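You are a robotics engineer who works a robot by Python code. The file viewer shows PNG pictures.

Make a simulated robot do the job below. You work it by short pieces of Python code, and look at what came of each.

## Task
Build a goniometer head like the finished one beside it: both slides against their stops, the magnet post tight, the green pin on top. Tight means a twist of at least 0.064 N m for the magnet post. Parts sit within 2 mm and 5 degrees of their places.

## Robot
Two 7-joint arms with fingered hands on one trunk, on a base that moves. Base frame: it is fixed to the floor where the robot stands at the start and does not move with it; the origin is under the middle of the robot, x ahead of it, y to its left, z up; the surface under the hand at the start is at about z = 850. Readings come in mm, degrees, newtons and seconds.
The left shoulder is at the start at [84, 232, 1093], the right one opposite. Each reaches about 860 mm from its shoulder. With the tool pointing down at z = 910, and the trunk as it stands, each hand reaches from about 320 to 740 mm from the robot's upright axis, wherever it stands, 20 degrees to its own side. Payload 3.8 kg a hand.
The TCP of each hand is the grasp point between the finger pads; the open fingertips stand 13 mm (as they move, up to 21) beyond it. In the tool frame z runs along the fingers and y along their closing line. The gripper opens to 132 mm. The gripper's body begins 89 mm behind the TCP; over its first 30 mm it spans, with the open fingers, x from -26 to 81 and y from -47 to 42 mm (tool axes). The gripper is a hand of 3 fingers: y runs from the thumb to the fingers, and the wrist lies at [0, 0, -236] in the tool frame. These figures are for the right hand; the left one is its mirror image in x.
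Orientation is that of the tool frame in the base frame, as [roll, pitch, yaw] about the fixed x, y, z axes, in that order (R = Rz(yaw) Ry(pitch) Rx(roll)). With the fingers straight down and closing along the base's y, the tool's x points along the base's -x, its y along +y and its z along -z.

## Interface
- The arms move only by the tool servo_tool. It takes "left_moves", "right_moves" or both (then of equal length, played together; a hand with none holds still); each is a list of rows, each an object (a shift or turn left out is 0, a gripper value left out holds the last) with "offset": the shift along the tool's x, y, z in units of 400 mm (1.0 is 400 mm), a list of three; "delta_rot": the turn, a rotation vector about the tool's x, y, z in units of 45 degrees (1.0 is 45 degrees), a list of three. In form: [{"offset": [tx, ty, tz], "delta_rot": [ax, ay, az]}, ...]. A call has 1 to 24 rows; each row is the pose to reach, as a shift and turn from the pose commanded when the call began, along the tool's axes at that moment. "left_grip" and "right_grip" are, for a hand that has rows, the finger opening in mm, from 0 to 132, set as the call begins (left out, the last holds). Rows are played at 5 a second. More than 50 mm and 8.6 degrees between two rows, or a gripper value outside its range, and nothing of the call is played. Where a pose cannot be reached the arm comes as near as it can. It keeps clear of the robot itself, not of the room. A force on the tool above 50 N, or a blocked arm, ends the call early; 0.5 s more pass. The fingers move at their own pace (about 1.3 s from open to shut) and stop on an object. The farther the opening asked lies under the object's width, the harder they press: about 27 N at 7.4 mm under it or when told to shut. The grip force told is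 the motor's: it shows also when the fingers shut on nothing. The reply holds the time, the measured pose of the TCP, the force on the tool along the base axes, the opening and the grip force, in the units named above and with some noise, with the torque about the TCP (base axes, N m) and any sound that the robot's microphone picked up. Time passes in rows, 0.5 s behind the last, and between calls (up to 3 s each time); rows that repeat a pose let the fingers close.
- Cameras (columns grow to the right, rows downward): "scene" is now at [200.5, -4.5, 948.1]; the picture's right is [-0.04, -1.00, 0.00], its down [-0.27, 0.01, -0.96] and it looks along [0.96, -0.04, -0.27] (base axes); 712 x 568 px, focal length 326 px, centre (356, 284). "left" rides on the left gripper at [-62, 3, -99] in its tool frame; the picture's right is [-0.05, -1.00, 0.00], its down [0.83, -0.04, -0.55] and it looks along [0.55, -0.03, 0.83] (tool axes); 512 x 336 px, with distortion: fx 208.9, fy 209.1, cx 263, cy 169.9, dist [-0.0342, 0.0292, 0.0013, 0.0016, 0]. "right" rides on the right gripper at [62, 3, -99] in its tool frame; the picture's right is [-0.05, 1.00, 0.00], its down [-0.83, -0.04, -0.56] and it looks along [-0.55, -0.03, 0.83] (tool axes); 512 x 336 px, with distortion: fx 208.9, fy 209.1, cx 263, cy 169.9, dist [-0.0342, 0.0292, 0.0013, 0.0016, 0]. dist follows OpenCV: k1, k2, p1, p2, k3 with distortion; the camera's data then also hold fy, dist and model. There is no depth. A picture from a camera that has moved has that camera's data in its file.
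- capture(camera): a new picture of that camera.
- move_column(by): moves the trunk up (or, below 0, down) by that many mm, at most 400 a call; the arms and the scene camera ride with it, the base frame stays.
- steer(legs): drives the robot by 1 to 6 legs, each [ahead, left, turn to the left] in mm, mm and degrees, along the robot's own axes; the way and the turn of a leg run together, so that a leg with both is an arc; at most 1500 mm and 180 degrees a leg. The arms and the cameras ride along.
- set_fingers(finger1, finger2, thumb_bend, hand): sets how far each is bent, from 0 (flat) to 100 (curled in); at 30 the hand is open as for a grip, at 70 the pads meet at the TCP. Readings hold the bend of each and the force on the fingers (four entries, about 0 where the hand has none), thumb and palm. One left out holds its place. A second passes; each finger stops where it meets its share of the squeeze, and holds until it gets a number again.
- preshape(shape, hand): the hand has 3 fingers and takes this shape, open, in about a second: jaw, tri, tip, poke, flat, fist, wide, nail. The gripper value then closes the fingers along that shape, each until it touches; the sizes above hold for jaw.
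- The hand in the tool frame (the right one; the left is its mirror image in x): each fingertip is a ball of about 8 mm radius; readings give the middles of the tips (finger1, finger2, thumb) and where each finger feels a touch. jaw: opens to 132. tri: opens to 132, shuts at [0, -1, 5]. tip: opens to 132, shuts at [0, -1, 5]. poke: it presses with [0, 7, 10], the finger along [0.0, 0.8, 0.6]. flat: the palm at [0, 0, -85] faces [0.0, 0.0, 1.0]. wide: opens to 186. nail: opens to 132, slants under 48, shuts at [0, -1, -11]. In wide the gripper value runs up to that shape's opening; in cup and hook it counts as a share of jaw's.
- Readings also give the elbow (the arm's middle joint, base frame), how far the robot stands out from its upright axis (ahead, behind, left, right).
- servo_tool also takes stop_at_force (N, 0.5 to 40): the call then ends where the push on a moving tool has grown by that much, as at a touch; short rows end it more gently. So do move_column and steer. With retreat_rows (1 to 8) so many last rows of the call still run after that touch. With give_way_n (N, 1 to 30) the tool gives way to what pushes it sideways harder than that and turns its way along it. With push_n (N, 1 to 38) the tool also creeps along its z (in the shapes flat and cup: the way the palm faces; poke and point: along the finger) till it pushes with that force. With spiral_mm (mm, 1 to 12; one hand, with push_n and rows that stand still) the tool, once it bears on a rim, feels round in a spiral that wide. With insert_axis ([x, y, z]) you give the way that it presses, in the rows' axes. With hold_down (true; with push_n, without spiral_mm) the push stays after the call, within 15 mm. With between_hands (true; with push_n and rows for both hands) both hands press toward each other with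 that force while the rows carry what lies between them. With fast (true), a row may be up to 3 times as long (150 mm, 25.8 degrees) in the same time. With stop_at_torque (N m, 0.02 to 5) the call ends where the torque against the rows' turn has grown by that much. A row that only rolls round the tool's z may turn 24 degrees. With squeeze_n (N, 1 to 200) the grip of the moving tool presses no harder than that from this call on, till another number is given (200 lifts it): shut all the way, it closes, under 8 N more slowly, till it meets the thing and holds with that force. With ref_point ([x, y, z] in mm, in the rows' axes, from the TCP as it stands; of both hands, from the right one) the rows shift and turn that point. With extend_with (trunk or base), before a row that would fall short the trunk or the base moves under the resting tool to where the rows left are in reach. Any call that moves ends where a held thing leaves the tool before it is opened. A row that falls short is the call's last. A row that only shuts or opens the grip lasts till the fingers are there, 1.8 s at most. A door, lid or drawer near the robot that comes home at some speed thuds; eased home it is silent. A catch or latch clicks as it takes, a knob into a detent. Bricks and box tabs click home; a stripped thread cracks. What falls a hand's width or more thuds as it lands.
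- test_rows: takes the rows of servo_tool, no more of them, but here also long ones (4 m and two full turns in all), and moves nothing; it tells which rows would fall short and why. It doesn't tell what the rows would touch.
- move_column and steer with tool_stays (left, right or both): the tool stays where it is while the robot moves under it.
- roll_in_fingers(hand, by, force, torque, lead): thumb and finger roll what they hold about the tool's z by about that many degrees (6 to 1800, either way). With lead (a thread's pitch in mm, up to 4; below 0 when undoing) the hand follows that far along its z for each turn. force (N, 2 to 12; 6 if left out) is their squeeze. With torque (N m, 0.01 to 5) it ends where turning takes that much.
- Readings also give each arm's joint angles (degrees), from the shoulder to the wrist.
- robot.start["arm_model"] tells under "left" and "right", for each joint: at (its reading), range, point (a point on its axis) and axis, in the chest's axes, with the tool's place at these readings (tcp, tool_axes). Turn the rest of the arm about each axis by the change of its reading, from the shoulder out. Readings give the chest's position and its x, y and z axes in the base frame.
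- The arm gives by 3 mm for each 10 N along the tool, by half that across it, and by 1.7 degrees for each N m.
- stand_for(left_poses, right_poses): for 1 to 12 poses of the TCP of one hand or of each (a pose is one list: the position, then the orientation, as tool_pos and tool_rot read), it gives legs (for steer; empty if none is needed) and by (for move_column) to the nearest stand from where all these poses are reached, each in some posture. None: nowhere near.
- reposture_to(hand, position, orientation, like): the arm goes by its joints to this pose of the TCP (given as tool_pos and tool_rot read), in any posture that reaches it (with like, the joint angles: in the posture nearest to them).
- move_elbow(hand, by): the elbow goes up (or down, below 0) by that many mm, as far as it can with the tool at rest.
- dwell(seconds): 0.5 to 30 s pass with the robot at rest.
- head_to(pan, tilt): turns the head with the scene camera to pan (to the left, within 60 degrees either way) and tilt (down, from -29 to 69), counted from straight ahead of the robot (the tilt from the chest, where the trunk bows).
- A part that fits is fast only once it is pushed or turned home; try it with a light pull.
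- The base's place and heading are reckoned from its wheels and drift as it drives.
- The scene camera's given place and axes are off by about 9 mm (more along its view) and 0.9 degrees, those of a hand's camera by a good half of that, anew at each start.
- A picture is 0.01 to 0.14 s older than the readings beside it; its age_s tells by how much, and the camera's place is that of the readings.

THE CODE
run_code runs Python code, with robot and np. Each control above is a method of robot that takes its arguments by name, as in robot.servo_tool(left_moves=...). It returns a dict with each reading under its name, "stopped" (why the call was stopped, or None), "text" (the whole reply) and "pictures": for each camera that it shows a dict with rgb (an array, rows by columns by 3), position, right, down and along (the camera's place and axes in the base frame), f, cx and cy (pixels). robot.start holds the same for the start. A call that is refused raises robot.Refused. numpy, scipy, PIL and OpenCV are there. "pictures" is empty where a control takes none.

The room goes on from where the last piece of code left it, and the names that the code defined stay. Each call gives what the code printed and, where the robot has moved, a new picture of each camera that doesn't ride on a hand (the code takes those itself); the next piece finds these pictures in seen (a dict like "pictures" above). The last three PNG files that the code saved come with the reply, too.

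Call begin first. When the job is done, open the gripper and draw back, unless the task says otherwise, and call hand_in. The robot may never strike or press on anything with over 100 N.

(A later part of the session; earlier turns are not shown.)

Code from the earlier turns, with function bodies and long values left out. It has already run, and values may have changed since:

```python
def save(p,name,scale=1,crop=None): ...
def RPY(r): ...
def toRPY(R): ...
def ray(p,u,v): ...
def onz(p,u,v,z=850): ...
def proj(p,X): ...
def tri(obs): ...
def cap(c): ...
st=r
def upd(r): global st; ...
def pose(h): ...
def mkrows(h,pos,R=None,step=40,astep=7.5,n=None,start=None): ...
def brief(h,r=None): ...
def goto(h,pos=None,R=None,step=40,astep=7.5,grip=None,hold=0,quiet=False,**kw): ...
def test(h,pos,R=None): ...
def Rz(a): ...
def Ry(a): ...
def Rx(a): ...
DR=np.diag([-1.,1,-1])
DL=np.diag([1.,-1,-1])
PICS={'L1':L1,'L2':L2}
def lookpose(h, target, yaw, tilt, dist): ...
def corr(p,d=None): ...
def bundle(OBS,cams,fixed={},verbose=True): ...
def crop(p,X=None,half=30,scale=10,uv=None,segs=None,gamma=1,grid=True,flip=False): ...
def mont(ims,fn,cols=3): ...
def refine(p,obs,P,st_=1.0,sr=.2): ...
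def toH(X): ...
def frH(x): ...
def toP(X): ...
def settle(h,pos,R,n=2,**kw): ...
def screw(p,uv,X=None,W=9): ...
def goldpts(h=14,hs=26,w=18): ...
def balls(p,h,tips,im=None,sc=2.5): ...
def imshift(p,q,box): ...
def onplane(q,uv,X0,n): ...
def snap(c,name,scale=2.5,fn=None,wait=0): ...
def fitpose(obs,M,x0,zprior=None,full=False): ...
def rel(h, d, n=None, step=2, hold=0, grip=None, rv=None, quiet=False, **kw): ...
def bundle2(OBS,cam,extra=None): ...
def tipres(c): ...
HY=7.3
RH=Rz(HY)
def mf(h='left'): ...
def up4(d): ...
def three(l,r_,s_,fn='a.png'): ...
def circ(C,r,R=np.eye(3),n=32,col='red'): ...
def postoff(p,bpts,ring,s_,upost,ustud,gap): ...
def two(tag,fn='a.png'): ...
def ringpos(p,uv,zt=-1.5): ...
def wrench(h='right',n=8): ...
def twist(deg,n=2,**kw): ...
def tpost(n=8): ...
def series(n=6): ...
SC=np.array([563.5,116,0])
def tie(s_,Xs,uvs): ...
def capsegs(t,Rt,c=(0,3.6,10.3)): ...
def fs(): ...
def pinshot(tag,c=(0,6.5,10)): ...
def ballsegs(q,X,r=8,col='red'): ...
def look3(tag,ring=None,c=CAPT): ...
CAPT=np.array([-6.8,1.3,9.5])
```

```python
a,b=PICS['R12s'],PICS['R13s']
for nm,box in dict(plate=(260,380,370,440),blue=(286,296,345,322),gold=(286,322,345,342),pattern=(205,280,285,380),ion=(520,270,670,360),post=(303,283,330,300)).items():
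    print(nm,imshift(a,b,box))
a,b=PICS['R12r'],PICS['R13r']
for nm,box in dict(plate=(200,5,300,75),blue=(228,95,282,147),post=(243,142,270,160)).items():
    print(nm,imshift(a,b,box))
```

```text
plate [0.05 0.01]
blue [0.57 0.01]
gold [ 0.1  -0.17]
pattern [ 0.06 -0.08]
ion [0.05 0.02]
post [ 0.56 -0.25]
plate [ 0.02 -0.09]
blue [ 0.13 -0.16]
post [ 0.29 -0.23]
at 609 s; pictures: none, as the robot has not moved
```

```python
rel('left',[0,0,0],n=1,hold=4,squeeze_n=1.2)
look3('R14',ring=(-6.8,1.3,12.6),c=CAPT);
```

```text
left pos [554.8, 118.6, 984.2] rot [-179.9, -0.1, 155.1] F [-0.2, -0.3, 0.3] T [0.02, -0.02, -0.02] open 2.2 gf 1.4 stop None t 610.1
tips [[-12.1, 13.0, 6.3], [12.0, 6.5, 4.0], [-0.1, -10.1, 3.5]] touch [[-10.0, 8.4, 6.7], None, [-3.9, -4.1, 5.3]] ff [3.0, 0.0, 0.0, 0.0, 2.1, 0.1] bend [67.0, 71.0, 70.0] F [0.36, 0.61, 0.78]
tcp [555.7  118.03 984.6 ]
at 611 s; pictures: scene, c.png
```

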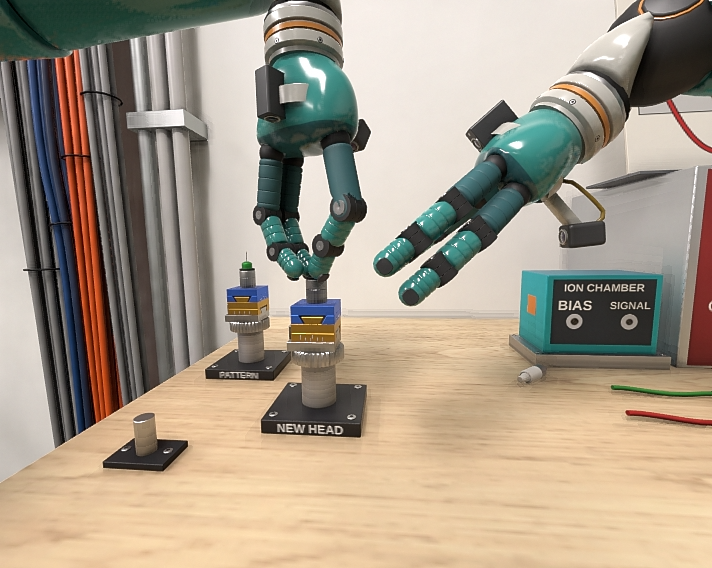

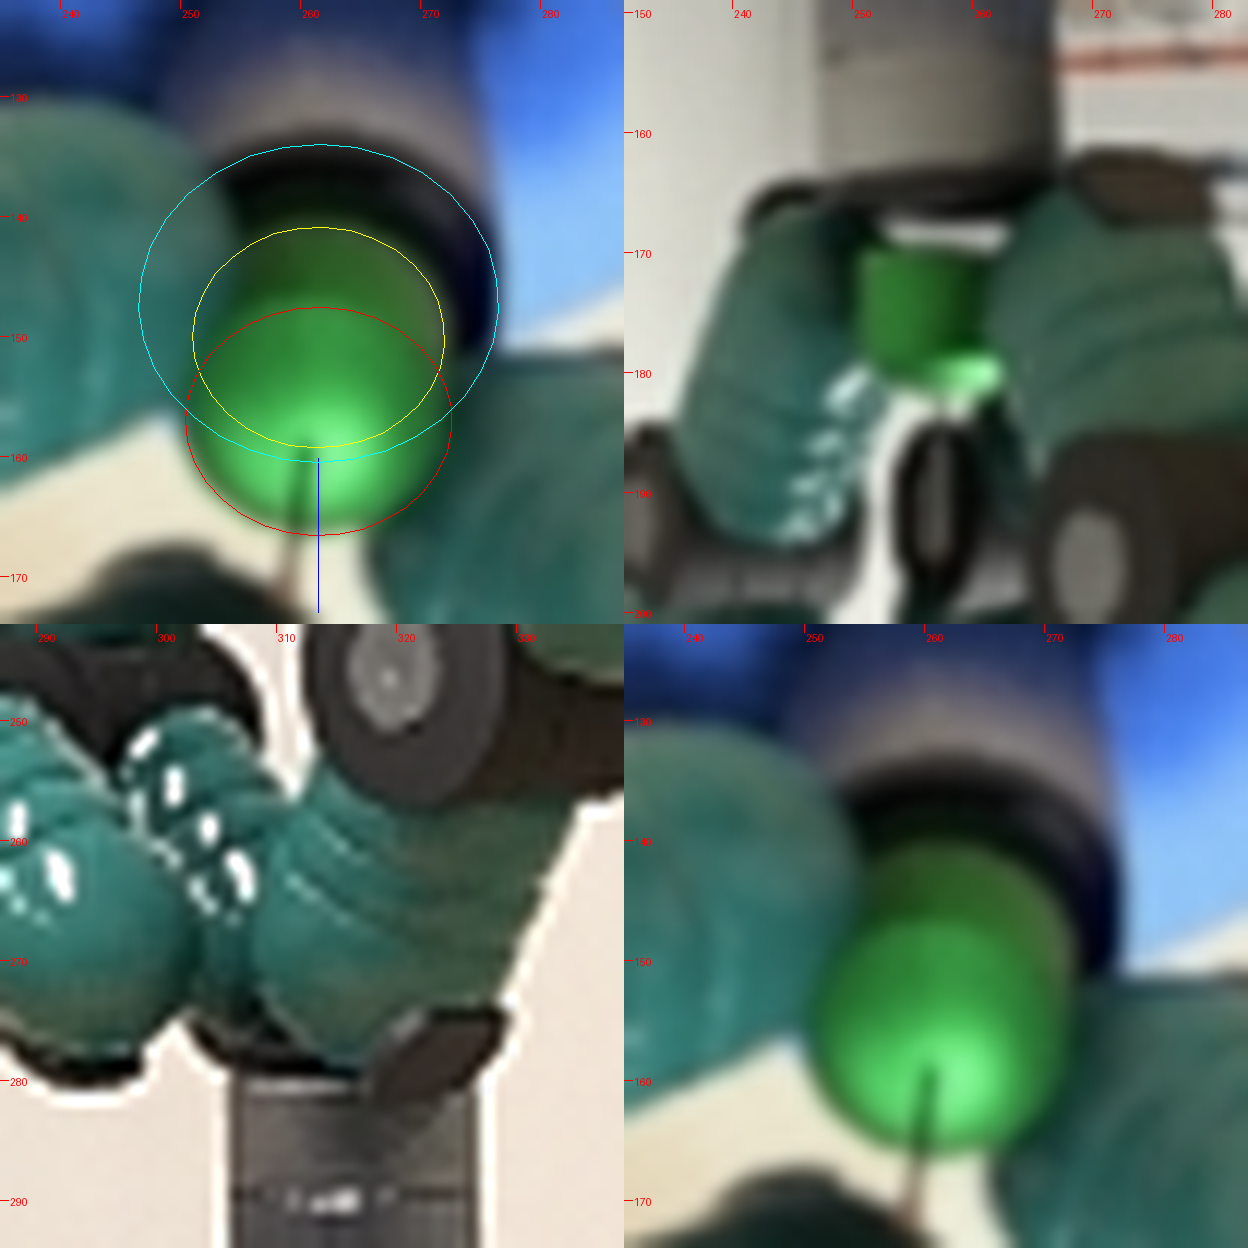

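```python
r=upd(robot.set_fingers(finger1=65,thumb_bend=68,hand='left')); print(r['text'][:300]); fs()
look3('R15',ring=(-6.8,1.3,12.6),c=(-6.8,1.3,14.6));
```

```text
time: 611.6
left_tool_pos: [554.8, 118.5, 983.9]
left_tool_rot: [-179.9, -0.2, 155.1]
left_wrist_force: [0.8, -0.9, 0.1]
left_mean force: [0.16, 0.25, 0.36]
left_torque: [0.01, 0.01, -0.02]
left_opening: 14.6
left_finger_force: 0.1
left_shape: fingers
left_bend: [65.0, 71.0, 69.0]
left_finger forces
tips [[-12.0, 15.0, 6.3], [12.0, 6.5, 4.0], [0.1, -12.1, 3.7]] touch None ff [0.0, 0.0, 0.1, 0.1, 0.1, 0.0] bend [65.0, 71.0, 69.0] F [0.16, 0.25, 0.36]
tips [[-12.0, 15.0, 6.3], [12.0, 6.5, 4.0], [0.7, -13.6, 3.8]] touch None ff [0.1, 0.1, 0.0, 0.0, 0.1, 0.0] bend [65.0, 71.0, 68.0] F [-0.14, -0.27, 0.21]
tcp [555.66 117.92 984.32]
at 612 s; pictures: scene, c.png
```

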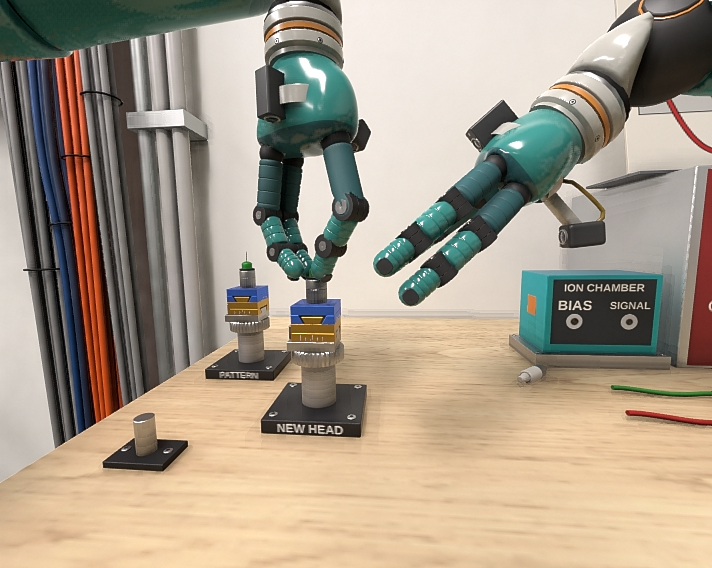

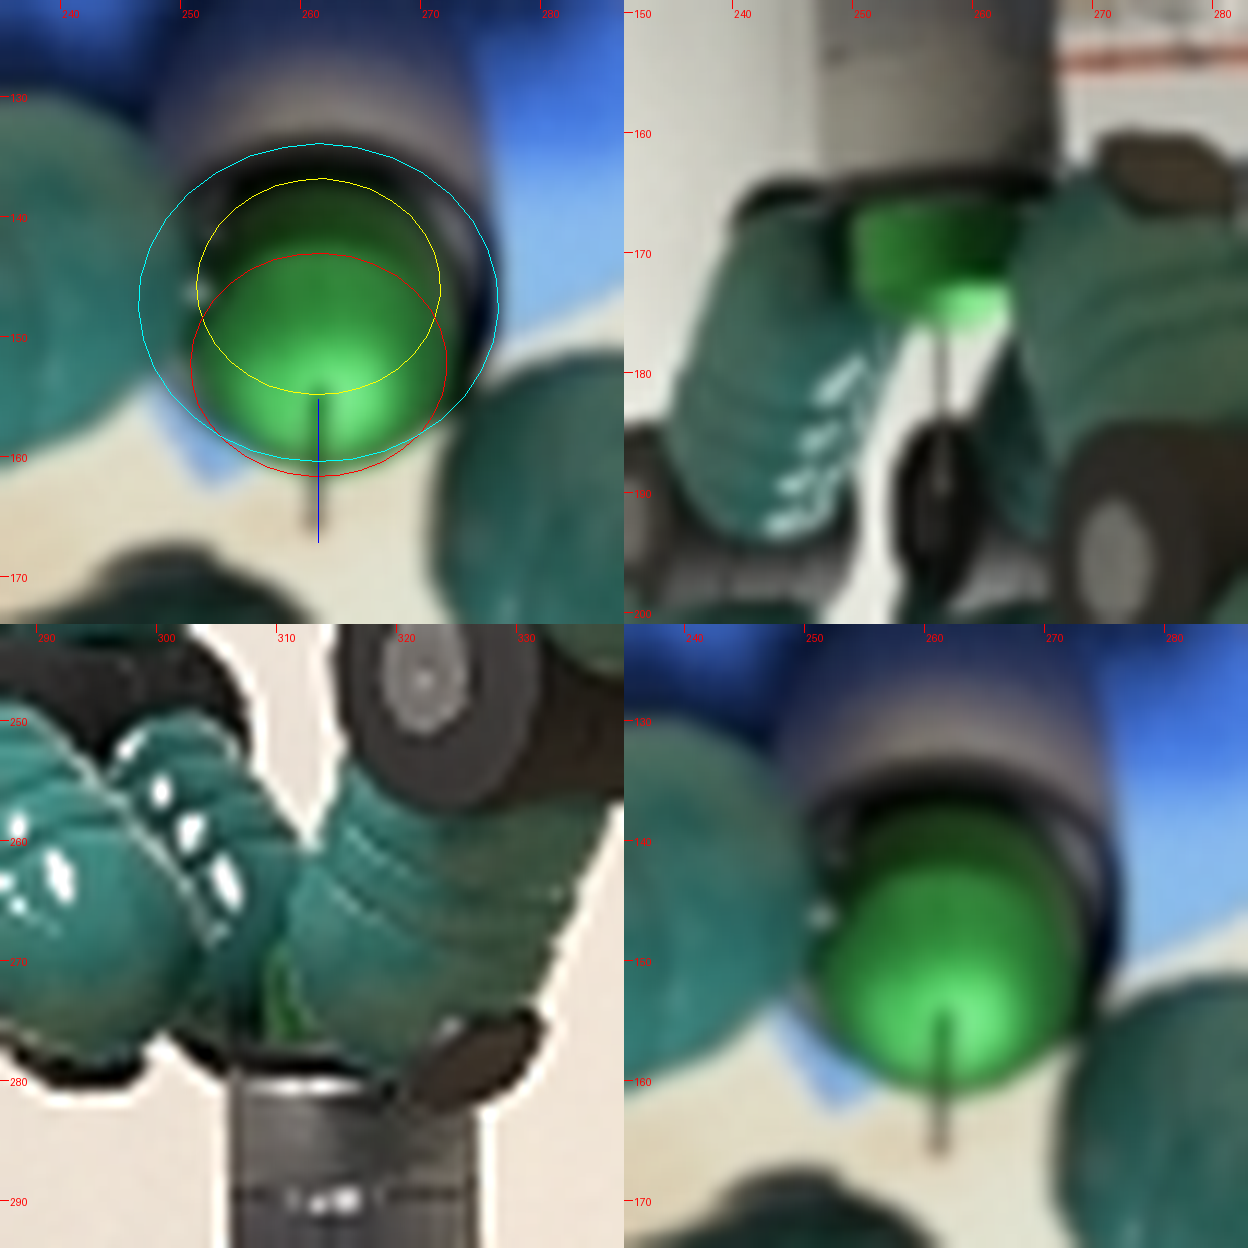

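```python
for k in range(4):
    r=upd(robot.set_fingers(finger1=55,finger2=55,thumb_bend=55,hand='left')); fs()
    if max(st['left_bend'])<=62: break
rel('left',[0,0,45],step=3,hold=1,stop_at_force=3)
p=snap('left','R16',wait=.5); pr=snap('right','R16r',fn='a.png'); s_=snap('scene','R16s'); fs()
mont([crop(p,uv=(261,120),half=40,scale=8),crop(pr,uv=(257,150),half=50,scale=7).rotate(180),crop(s_,uv=(315,295),half=50,scale=7)],'c.png',3)
```

```text
tips [[-12.5, 17.8, 6.2], [11.9, 8.9, 4.0], [-0.6, -13.8, 5.2]] touch None ff [0.0, 0.0, 0.0, 0.1, 0.0, 0.0] bend [64.0, 70.0, 67.0] F [0.02, -0.06, -0.3]
tips [[-11.7, 18.3, 6.3], [12.4, 10.4, 3.4], [0.2, -17.3, 4.2]] touch None ff [0.1, 0.0, 0.0, 0.0, 0.1, 0.1] bend [63.0, 69.0, 66.0] F [0.2, -0.16, 0.13]
tips [[-12.2, 20.6, 6.6], [11.3, 13.7, 5.4], [0.0, -19.6, 4.4]] touch None ff [0.0, 0.1, 0.0, 0.0, 0.1, 0.0] bend [62.0, 67.0, 65.0] F [-0.21, 0.36, -0.11]
tips [[-12.4, 22.6, 7.0], [11.7, 15.5, 5.1], [0.5, -21.8, 4.5]] touch None ff [0.0, 0.0, 0.0, 0.1, 0.1, 0.0] bend [60.0, 66.0, 63.0] F [0.32, 0.19, -0.08]
left pos [556.2, 117.5, 1029.3] rot [-179.9, -0.1, 155.1] F [0.3, -1.1, 0.8] T [0.0, -0.02, 0.01] open 42.8 gf 0.1 stop None t 619.7
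tips [[-12.3, 31.5, 6.9], [11.9, 25.3, 5.2], [-0.3, -28.2, 4.9]] touch None ff [0.1, 0.0, 0.1, 0.0, 0.0, 0.0] bend [56.0, 60.0, 60.0] F [-0.05, -0.37, -0.23]
at 620 s; pictures: scene, a.png
```

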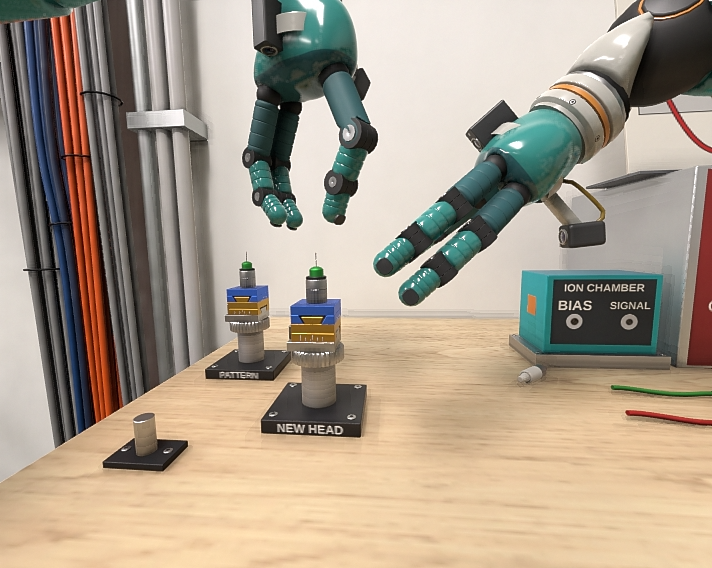

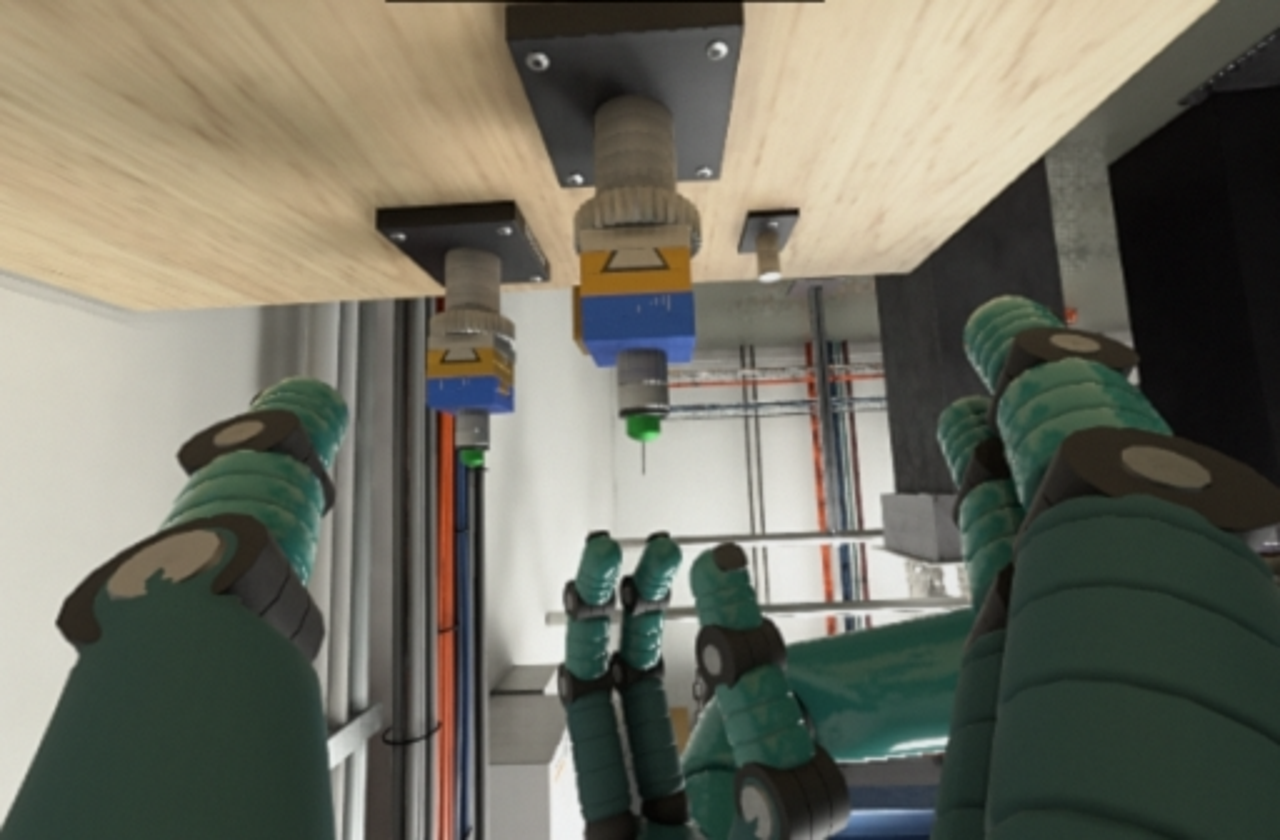

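```python
pr=PICS['R16r']; s_=PICS['R16s']
ims=[crop(pr,uv=(256,140),half=55,scale=6,grid=False).rotate(180),crop(pr,uv=(188,163),half=37,scale=9,grid=False).rotate(180),
     crop(s_,uv=(316,305),half=55,scale=6,grid=False),crop(s_,uv=(248,293),half=42,scale=8,grid=False)]
mont(ims,'d.png',2)
a,b=PICS['R12s'],PICS['R16s']
for nm,box in dict(plate=(260,380,370,440),blue=(286,302,345,322),gold=(286,322,345,342),pattern=(205,290,275,380)).items():
    print(nm,imshift(a,b,box))
a,b=PICS['R9r'],PICS['R16r']
for nm,box in dict(plate=(200,5,300,75),gold=(228,97,282,116),blue=(228,118,282,147)).items():
    print(nm,imshift(a,b,box))
```

```text
plate [-0.01  0.04]
blue [0.56 0.07]
gold [ 0.12 -0.18]
pattern [ 0.07 -0.11]
plate [-0.16  0.27]
gold [-0.05  0.02]
blue [ 0.2  -0.27]
at 620 s; pictures: d.png
```

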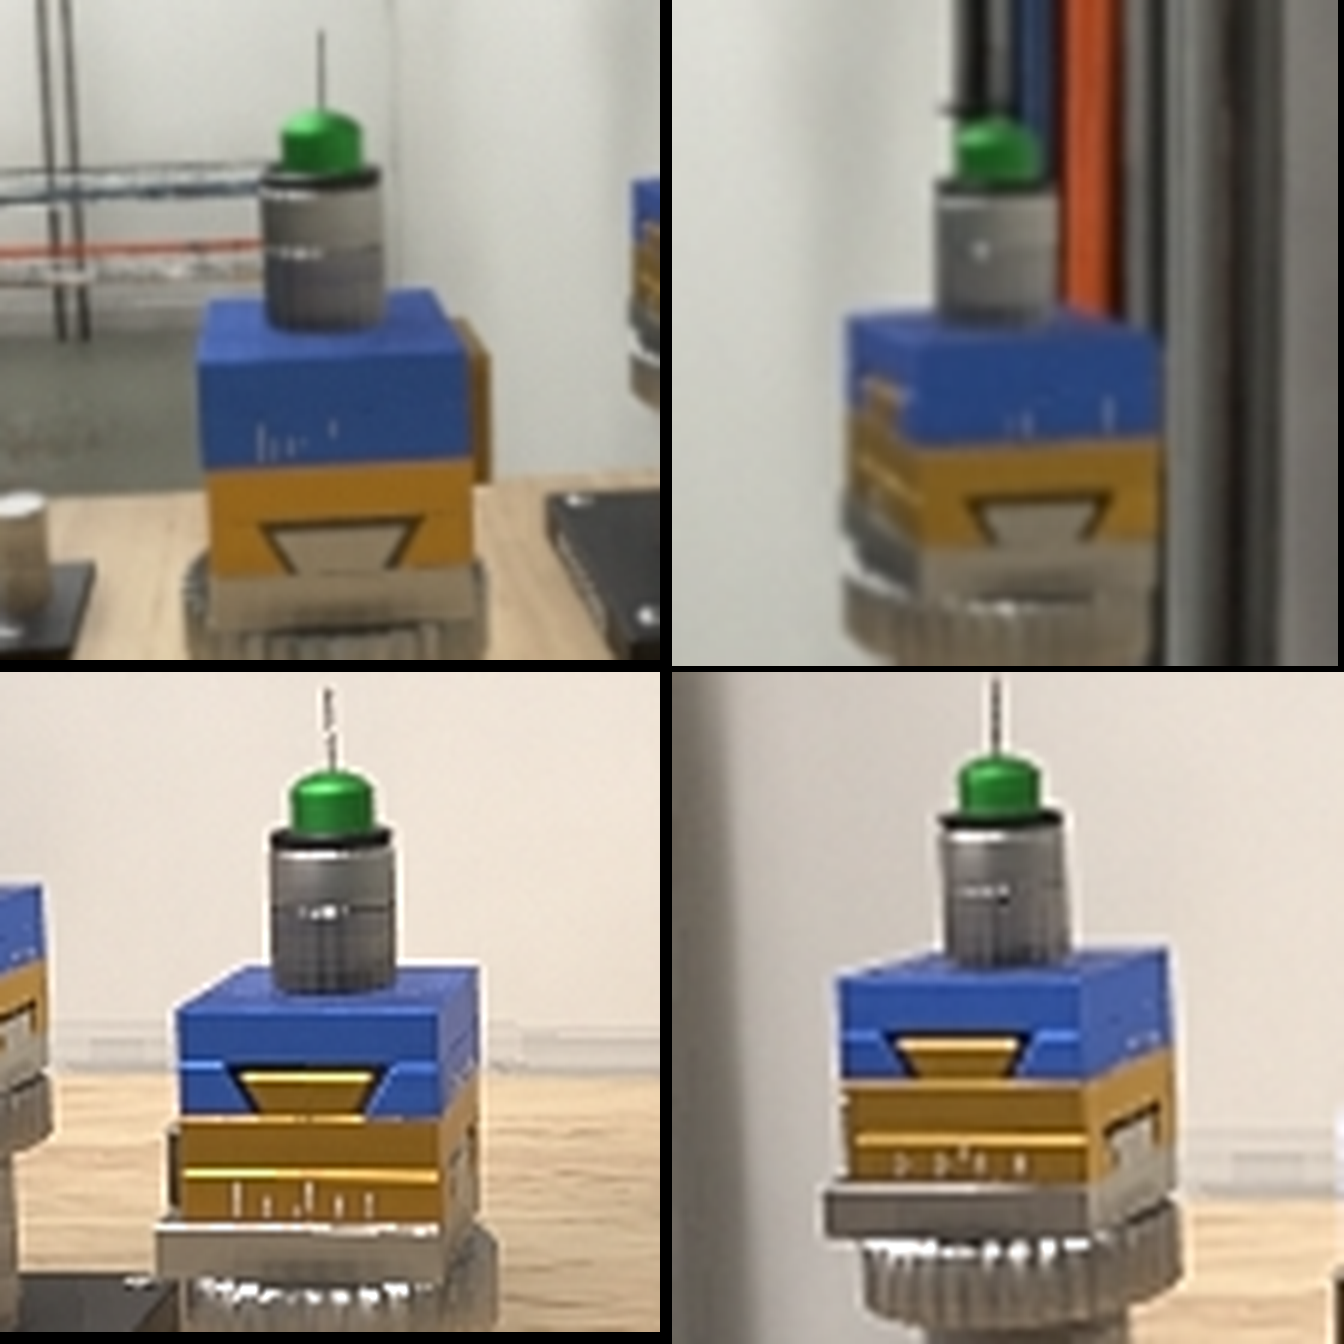

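```python
rel('left',[0,0,0],n=1,hold=6,grip=110,squeeze_n=200)
r=goto('right',[575,-40,1005],None,step=15)
# left camera over the +a side, then over the +b side; fingertips stay 30 mm above the needle
ims=[]
for k,(psi,off) in enumerate([(HY-180,[-42,0]),(HY-90,[0,-42])]):
    Rk=Rz(psi)@DL
    P_=SC+RH@np.array([off[0],off[1],0])+[0,0,1040]
    rr=robot.test_rows(left_moves=mkrows('left',P_,Rk,n=12))
    print(rr['text'][:200])
    if 'every row' not in rr['text']: continue
    goto('left',P_,Rk,step=15,astep=6,hold=1)
    p=snap('left','V%d'%k,wait=.5)
    ims.append(crop(p,np.array([563.5,116,955]),half=45,scale=9,grid=False))
mont(ims,'c.png',2)
```

```text
left pos [556.2, 117.5, 1029.1] rot [-179.9, -0.1, 155.1] F [0.1, 0.3, -0.1] T [-0.03, -0.01, 0.03] open 110.1 gf 0.2 stop None t 622.8
right pos [575.4, -38.6, 1005.5] rot [179.6, 50.0, -83.0] F [-0.1, 0.9, -0.3] T [0.01, 0.0, -0.01] open 131.8 gf 0.0 stop None t 624.4
every row is in reach
left fingertips at the last pose, as now bent (base frame): [[525.0, 175.0, 1035.0], [501.0, 172.0, 1034.0], [530.0, 47.0, 1036.0]]
left pos [520.5, 113.0, 1039.8] rot [180.0, 0.0, -172.7] F [-0.3, 0.4, 0.2] T [-0.02, 0.04, 0.0] open 110.1 gf 0.1 stop None t 626.3
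every row is in reach
left fingertips at the last pose, as now bent (base frame): [[506.0, 76.0, 1035.0], [509.0, 53.0, 1034.0], [633.0, 81.0, 1036.0]]
left pos [570.1, 71.6, 1041.3] rot [179.9, 0.1, -82.4] F [-0.4, -0.2, -0.1] T [-0.01, 0.01, 0.01] open 110.1 gf 0.0 stop None t 630.3
at 631 s; pictures: scene, c.png
```

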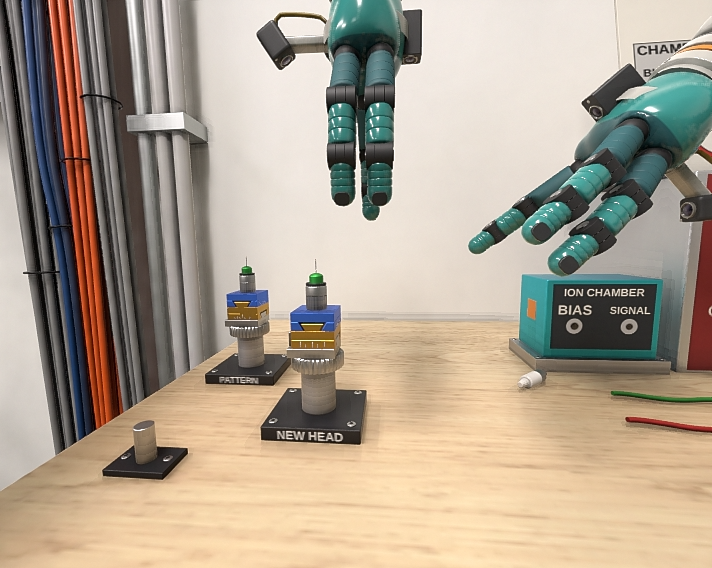

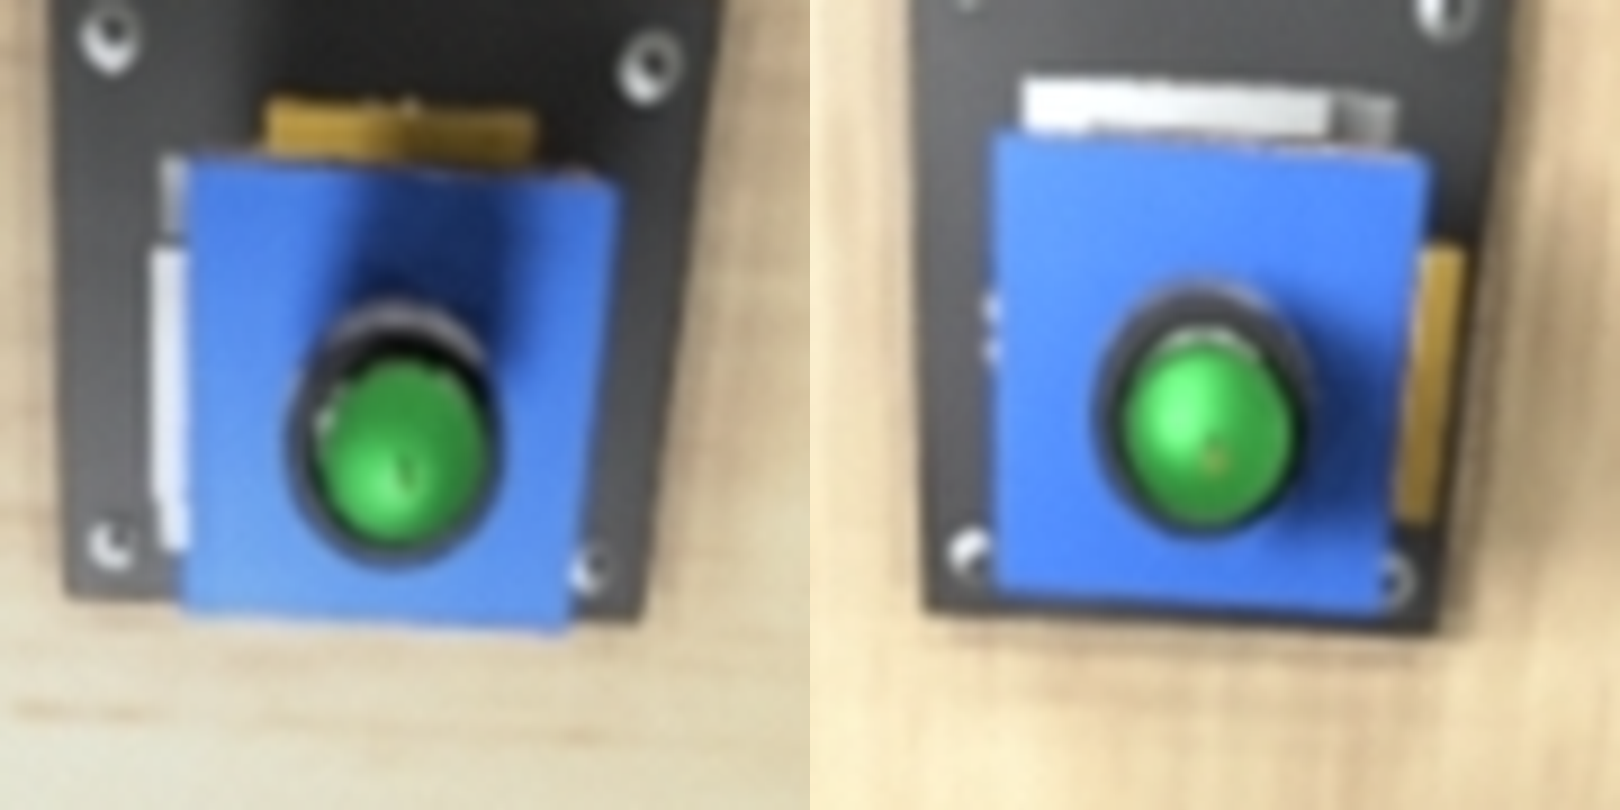

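```python
goto('right',[550,-110,1030],Rz(HY+90)@Ry(-35)@DR,step=20,astep=6)
goto('right',[470,-160,1060],Rz(97)@DR,step=20,astep=6)
p0,R0=pose('left')
goto('left',[p0[0]-20,p0[1],1065],R0,step=15)
goto('left',[440,190,1070],R0,step=20,grip=132)
upd(robot.dwell(seconds=3))
s_=snap('scene','END',fn='a.png',scale=1.5)
mont([crop(s_,np.array([563.5,116,950]),half=55,scale=7,grid=False),crop(s_,np.array([646,234,950]),half=42,scale=9,grid=False)],'c.png',2)
print(st['left_opening'],st['right_opening'],st['left_finger forces'],st['right_finger forces'])
```

```text
right pos [548.7, -109.0, 1031.2] rot [179.9, 34.8, -82.7] F [-0.2, 0.1, -0.1] T [0.0, 0.0, -0.03] open 131.8 gf 0.1 stop None t 632.2
right pos [470.7, -161.7, 1058.1] rot [-179.9, 0.2, -82.8] F [-0.8, 0.1, -0.2] T [-0.05, 0.04, 0.05] open 131.8 gf 0.0 stop None t 633.9
left pos [549.6, 72.6, 1065.6] rot [-179.9, 0.2, -82.5] F [0.9, -0.2, 0.2] T [-0.01, 0.02, -0.01] open 110.1 gf 0.0 stop None t 634.9
left pos [442.1, 189.5, 1067.8] rot [-179.9, 0.1, -82.5] F [-0.2, 0.2, -0.1] T [-0.01, 0.0, 0.0] open 131.3 gf 0.1 stop None t 637.2
131.3 131.8 [0.0, 0.1, 0.0, 0.0, 0.1, 0.0] [0.0, 0.0, 0.0, 0.0, 0.0, 0.0]
at 640 s; pictures: scene, a.png, c.png
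```

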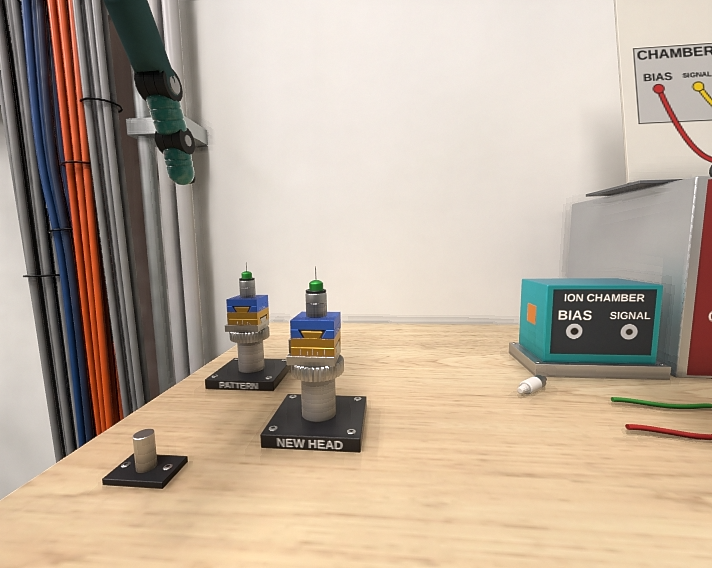

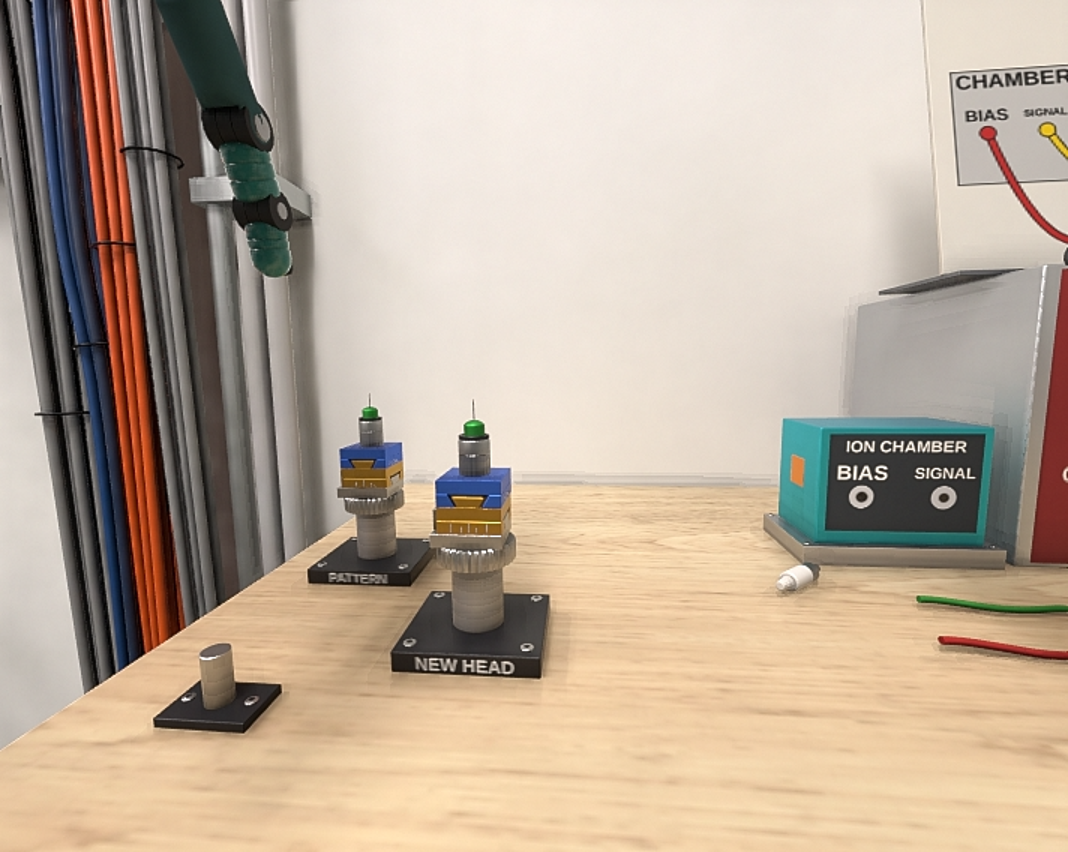

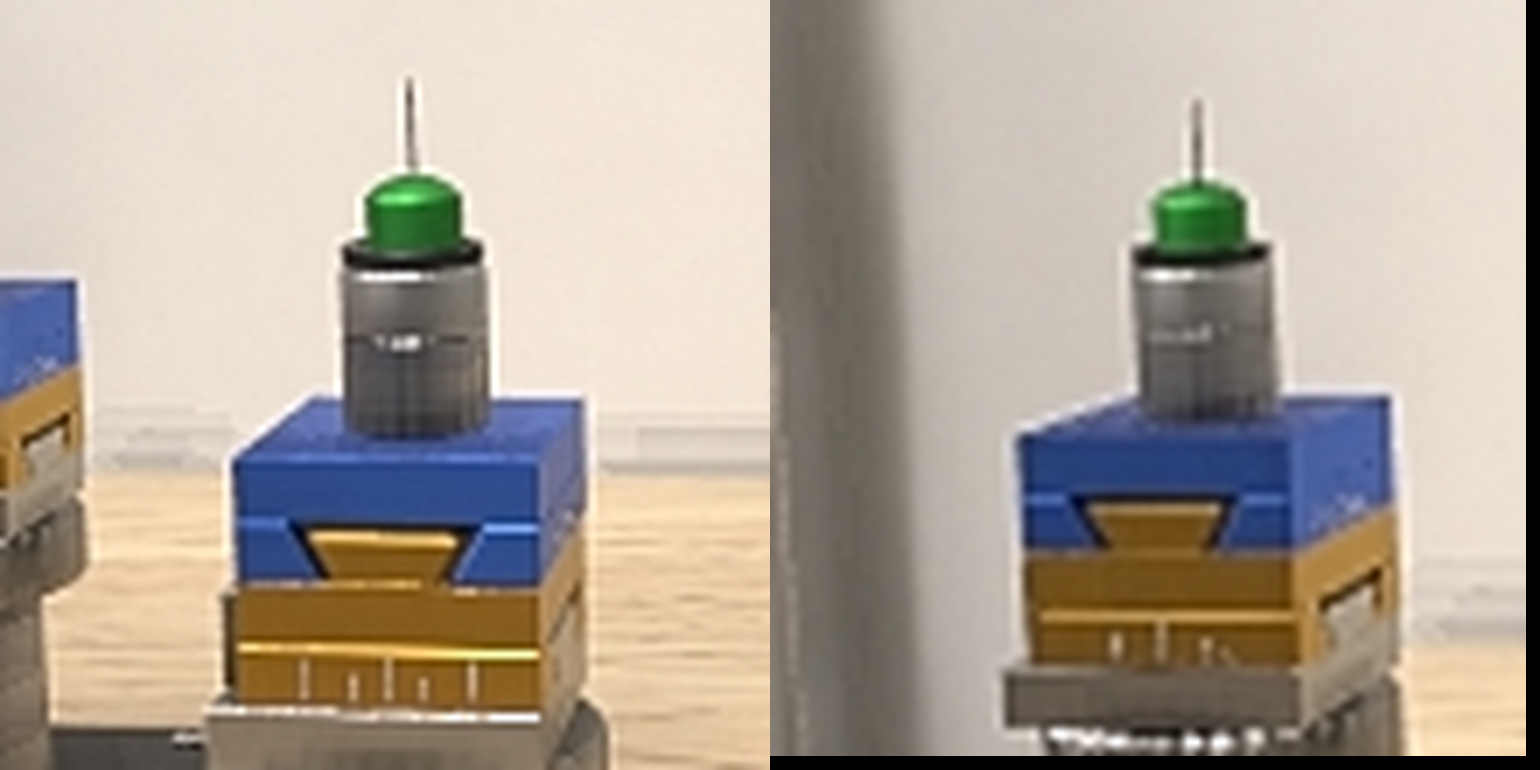

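Request:
hand_in()

```text
Handed in.
```

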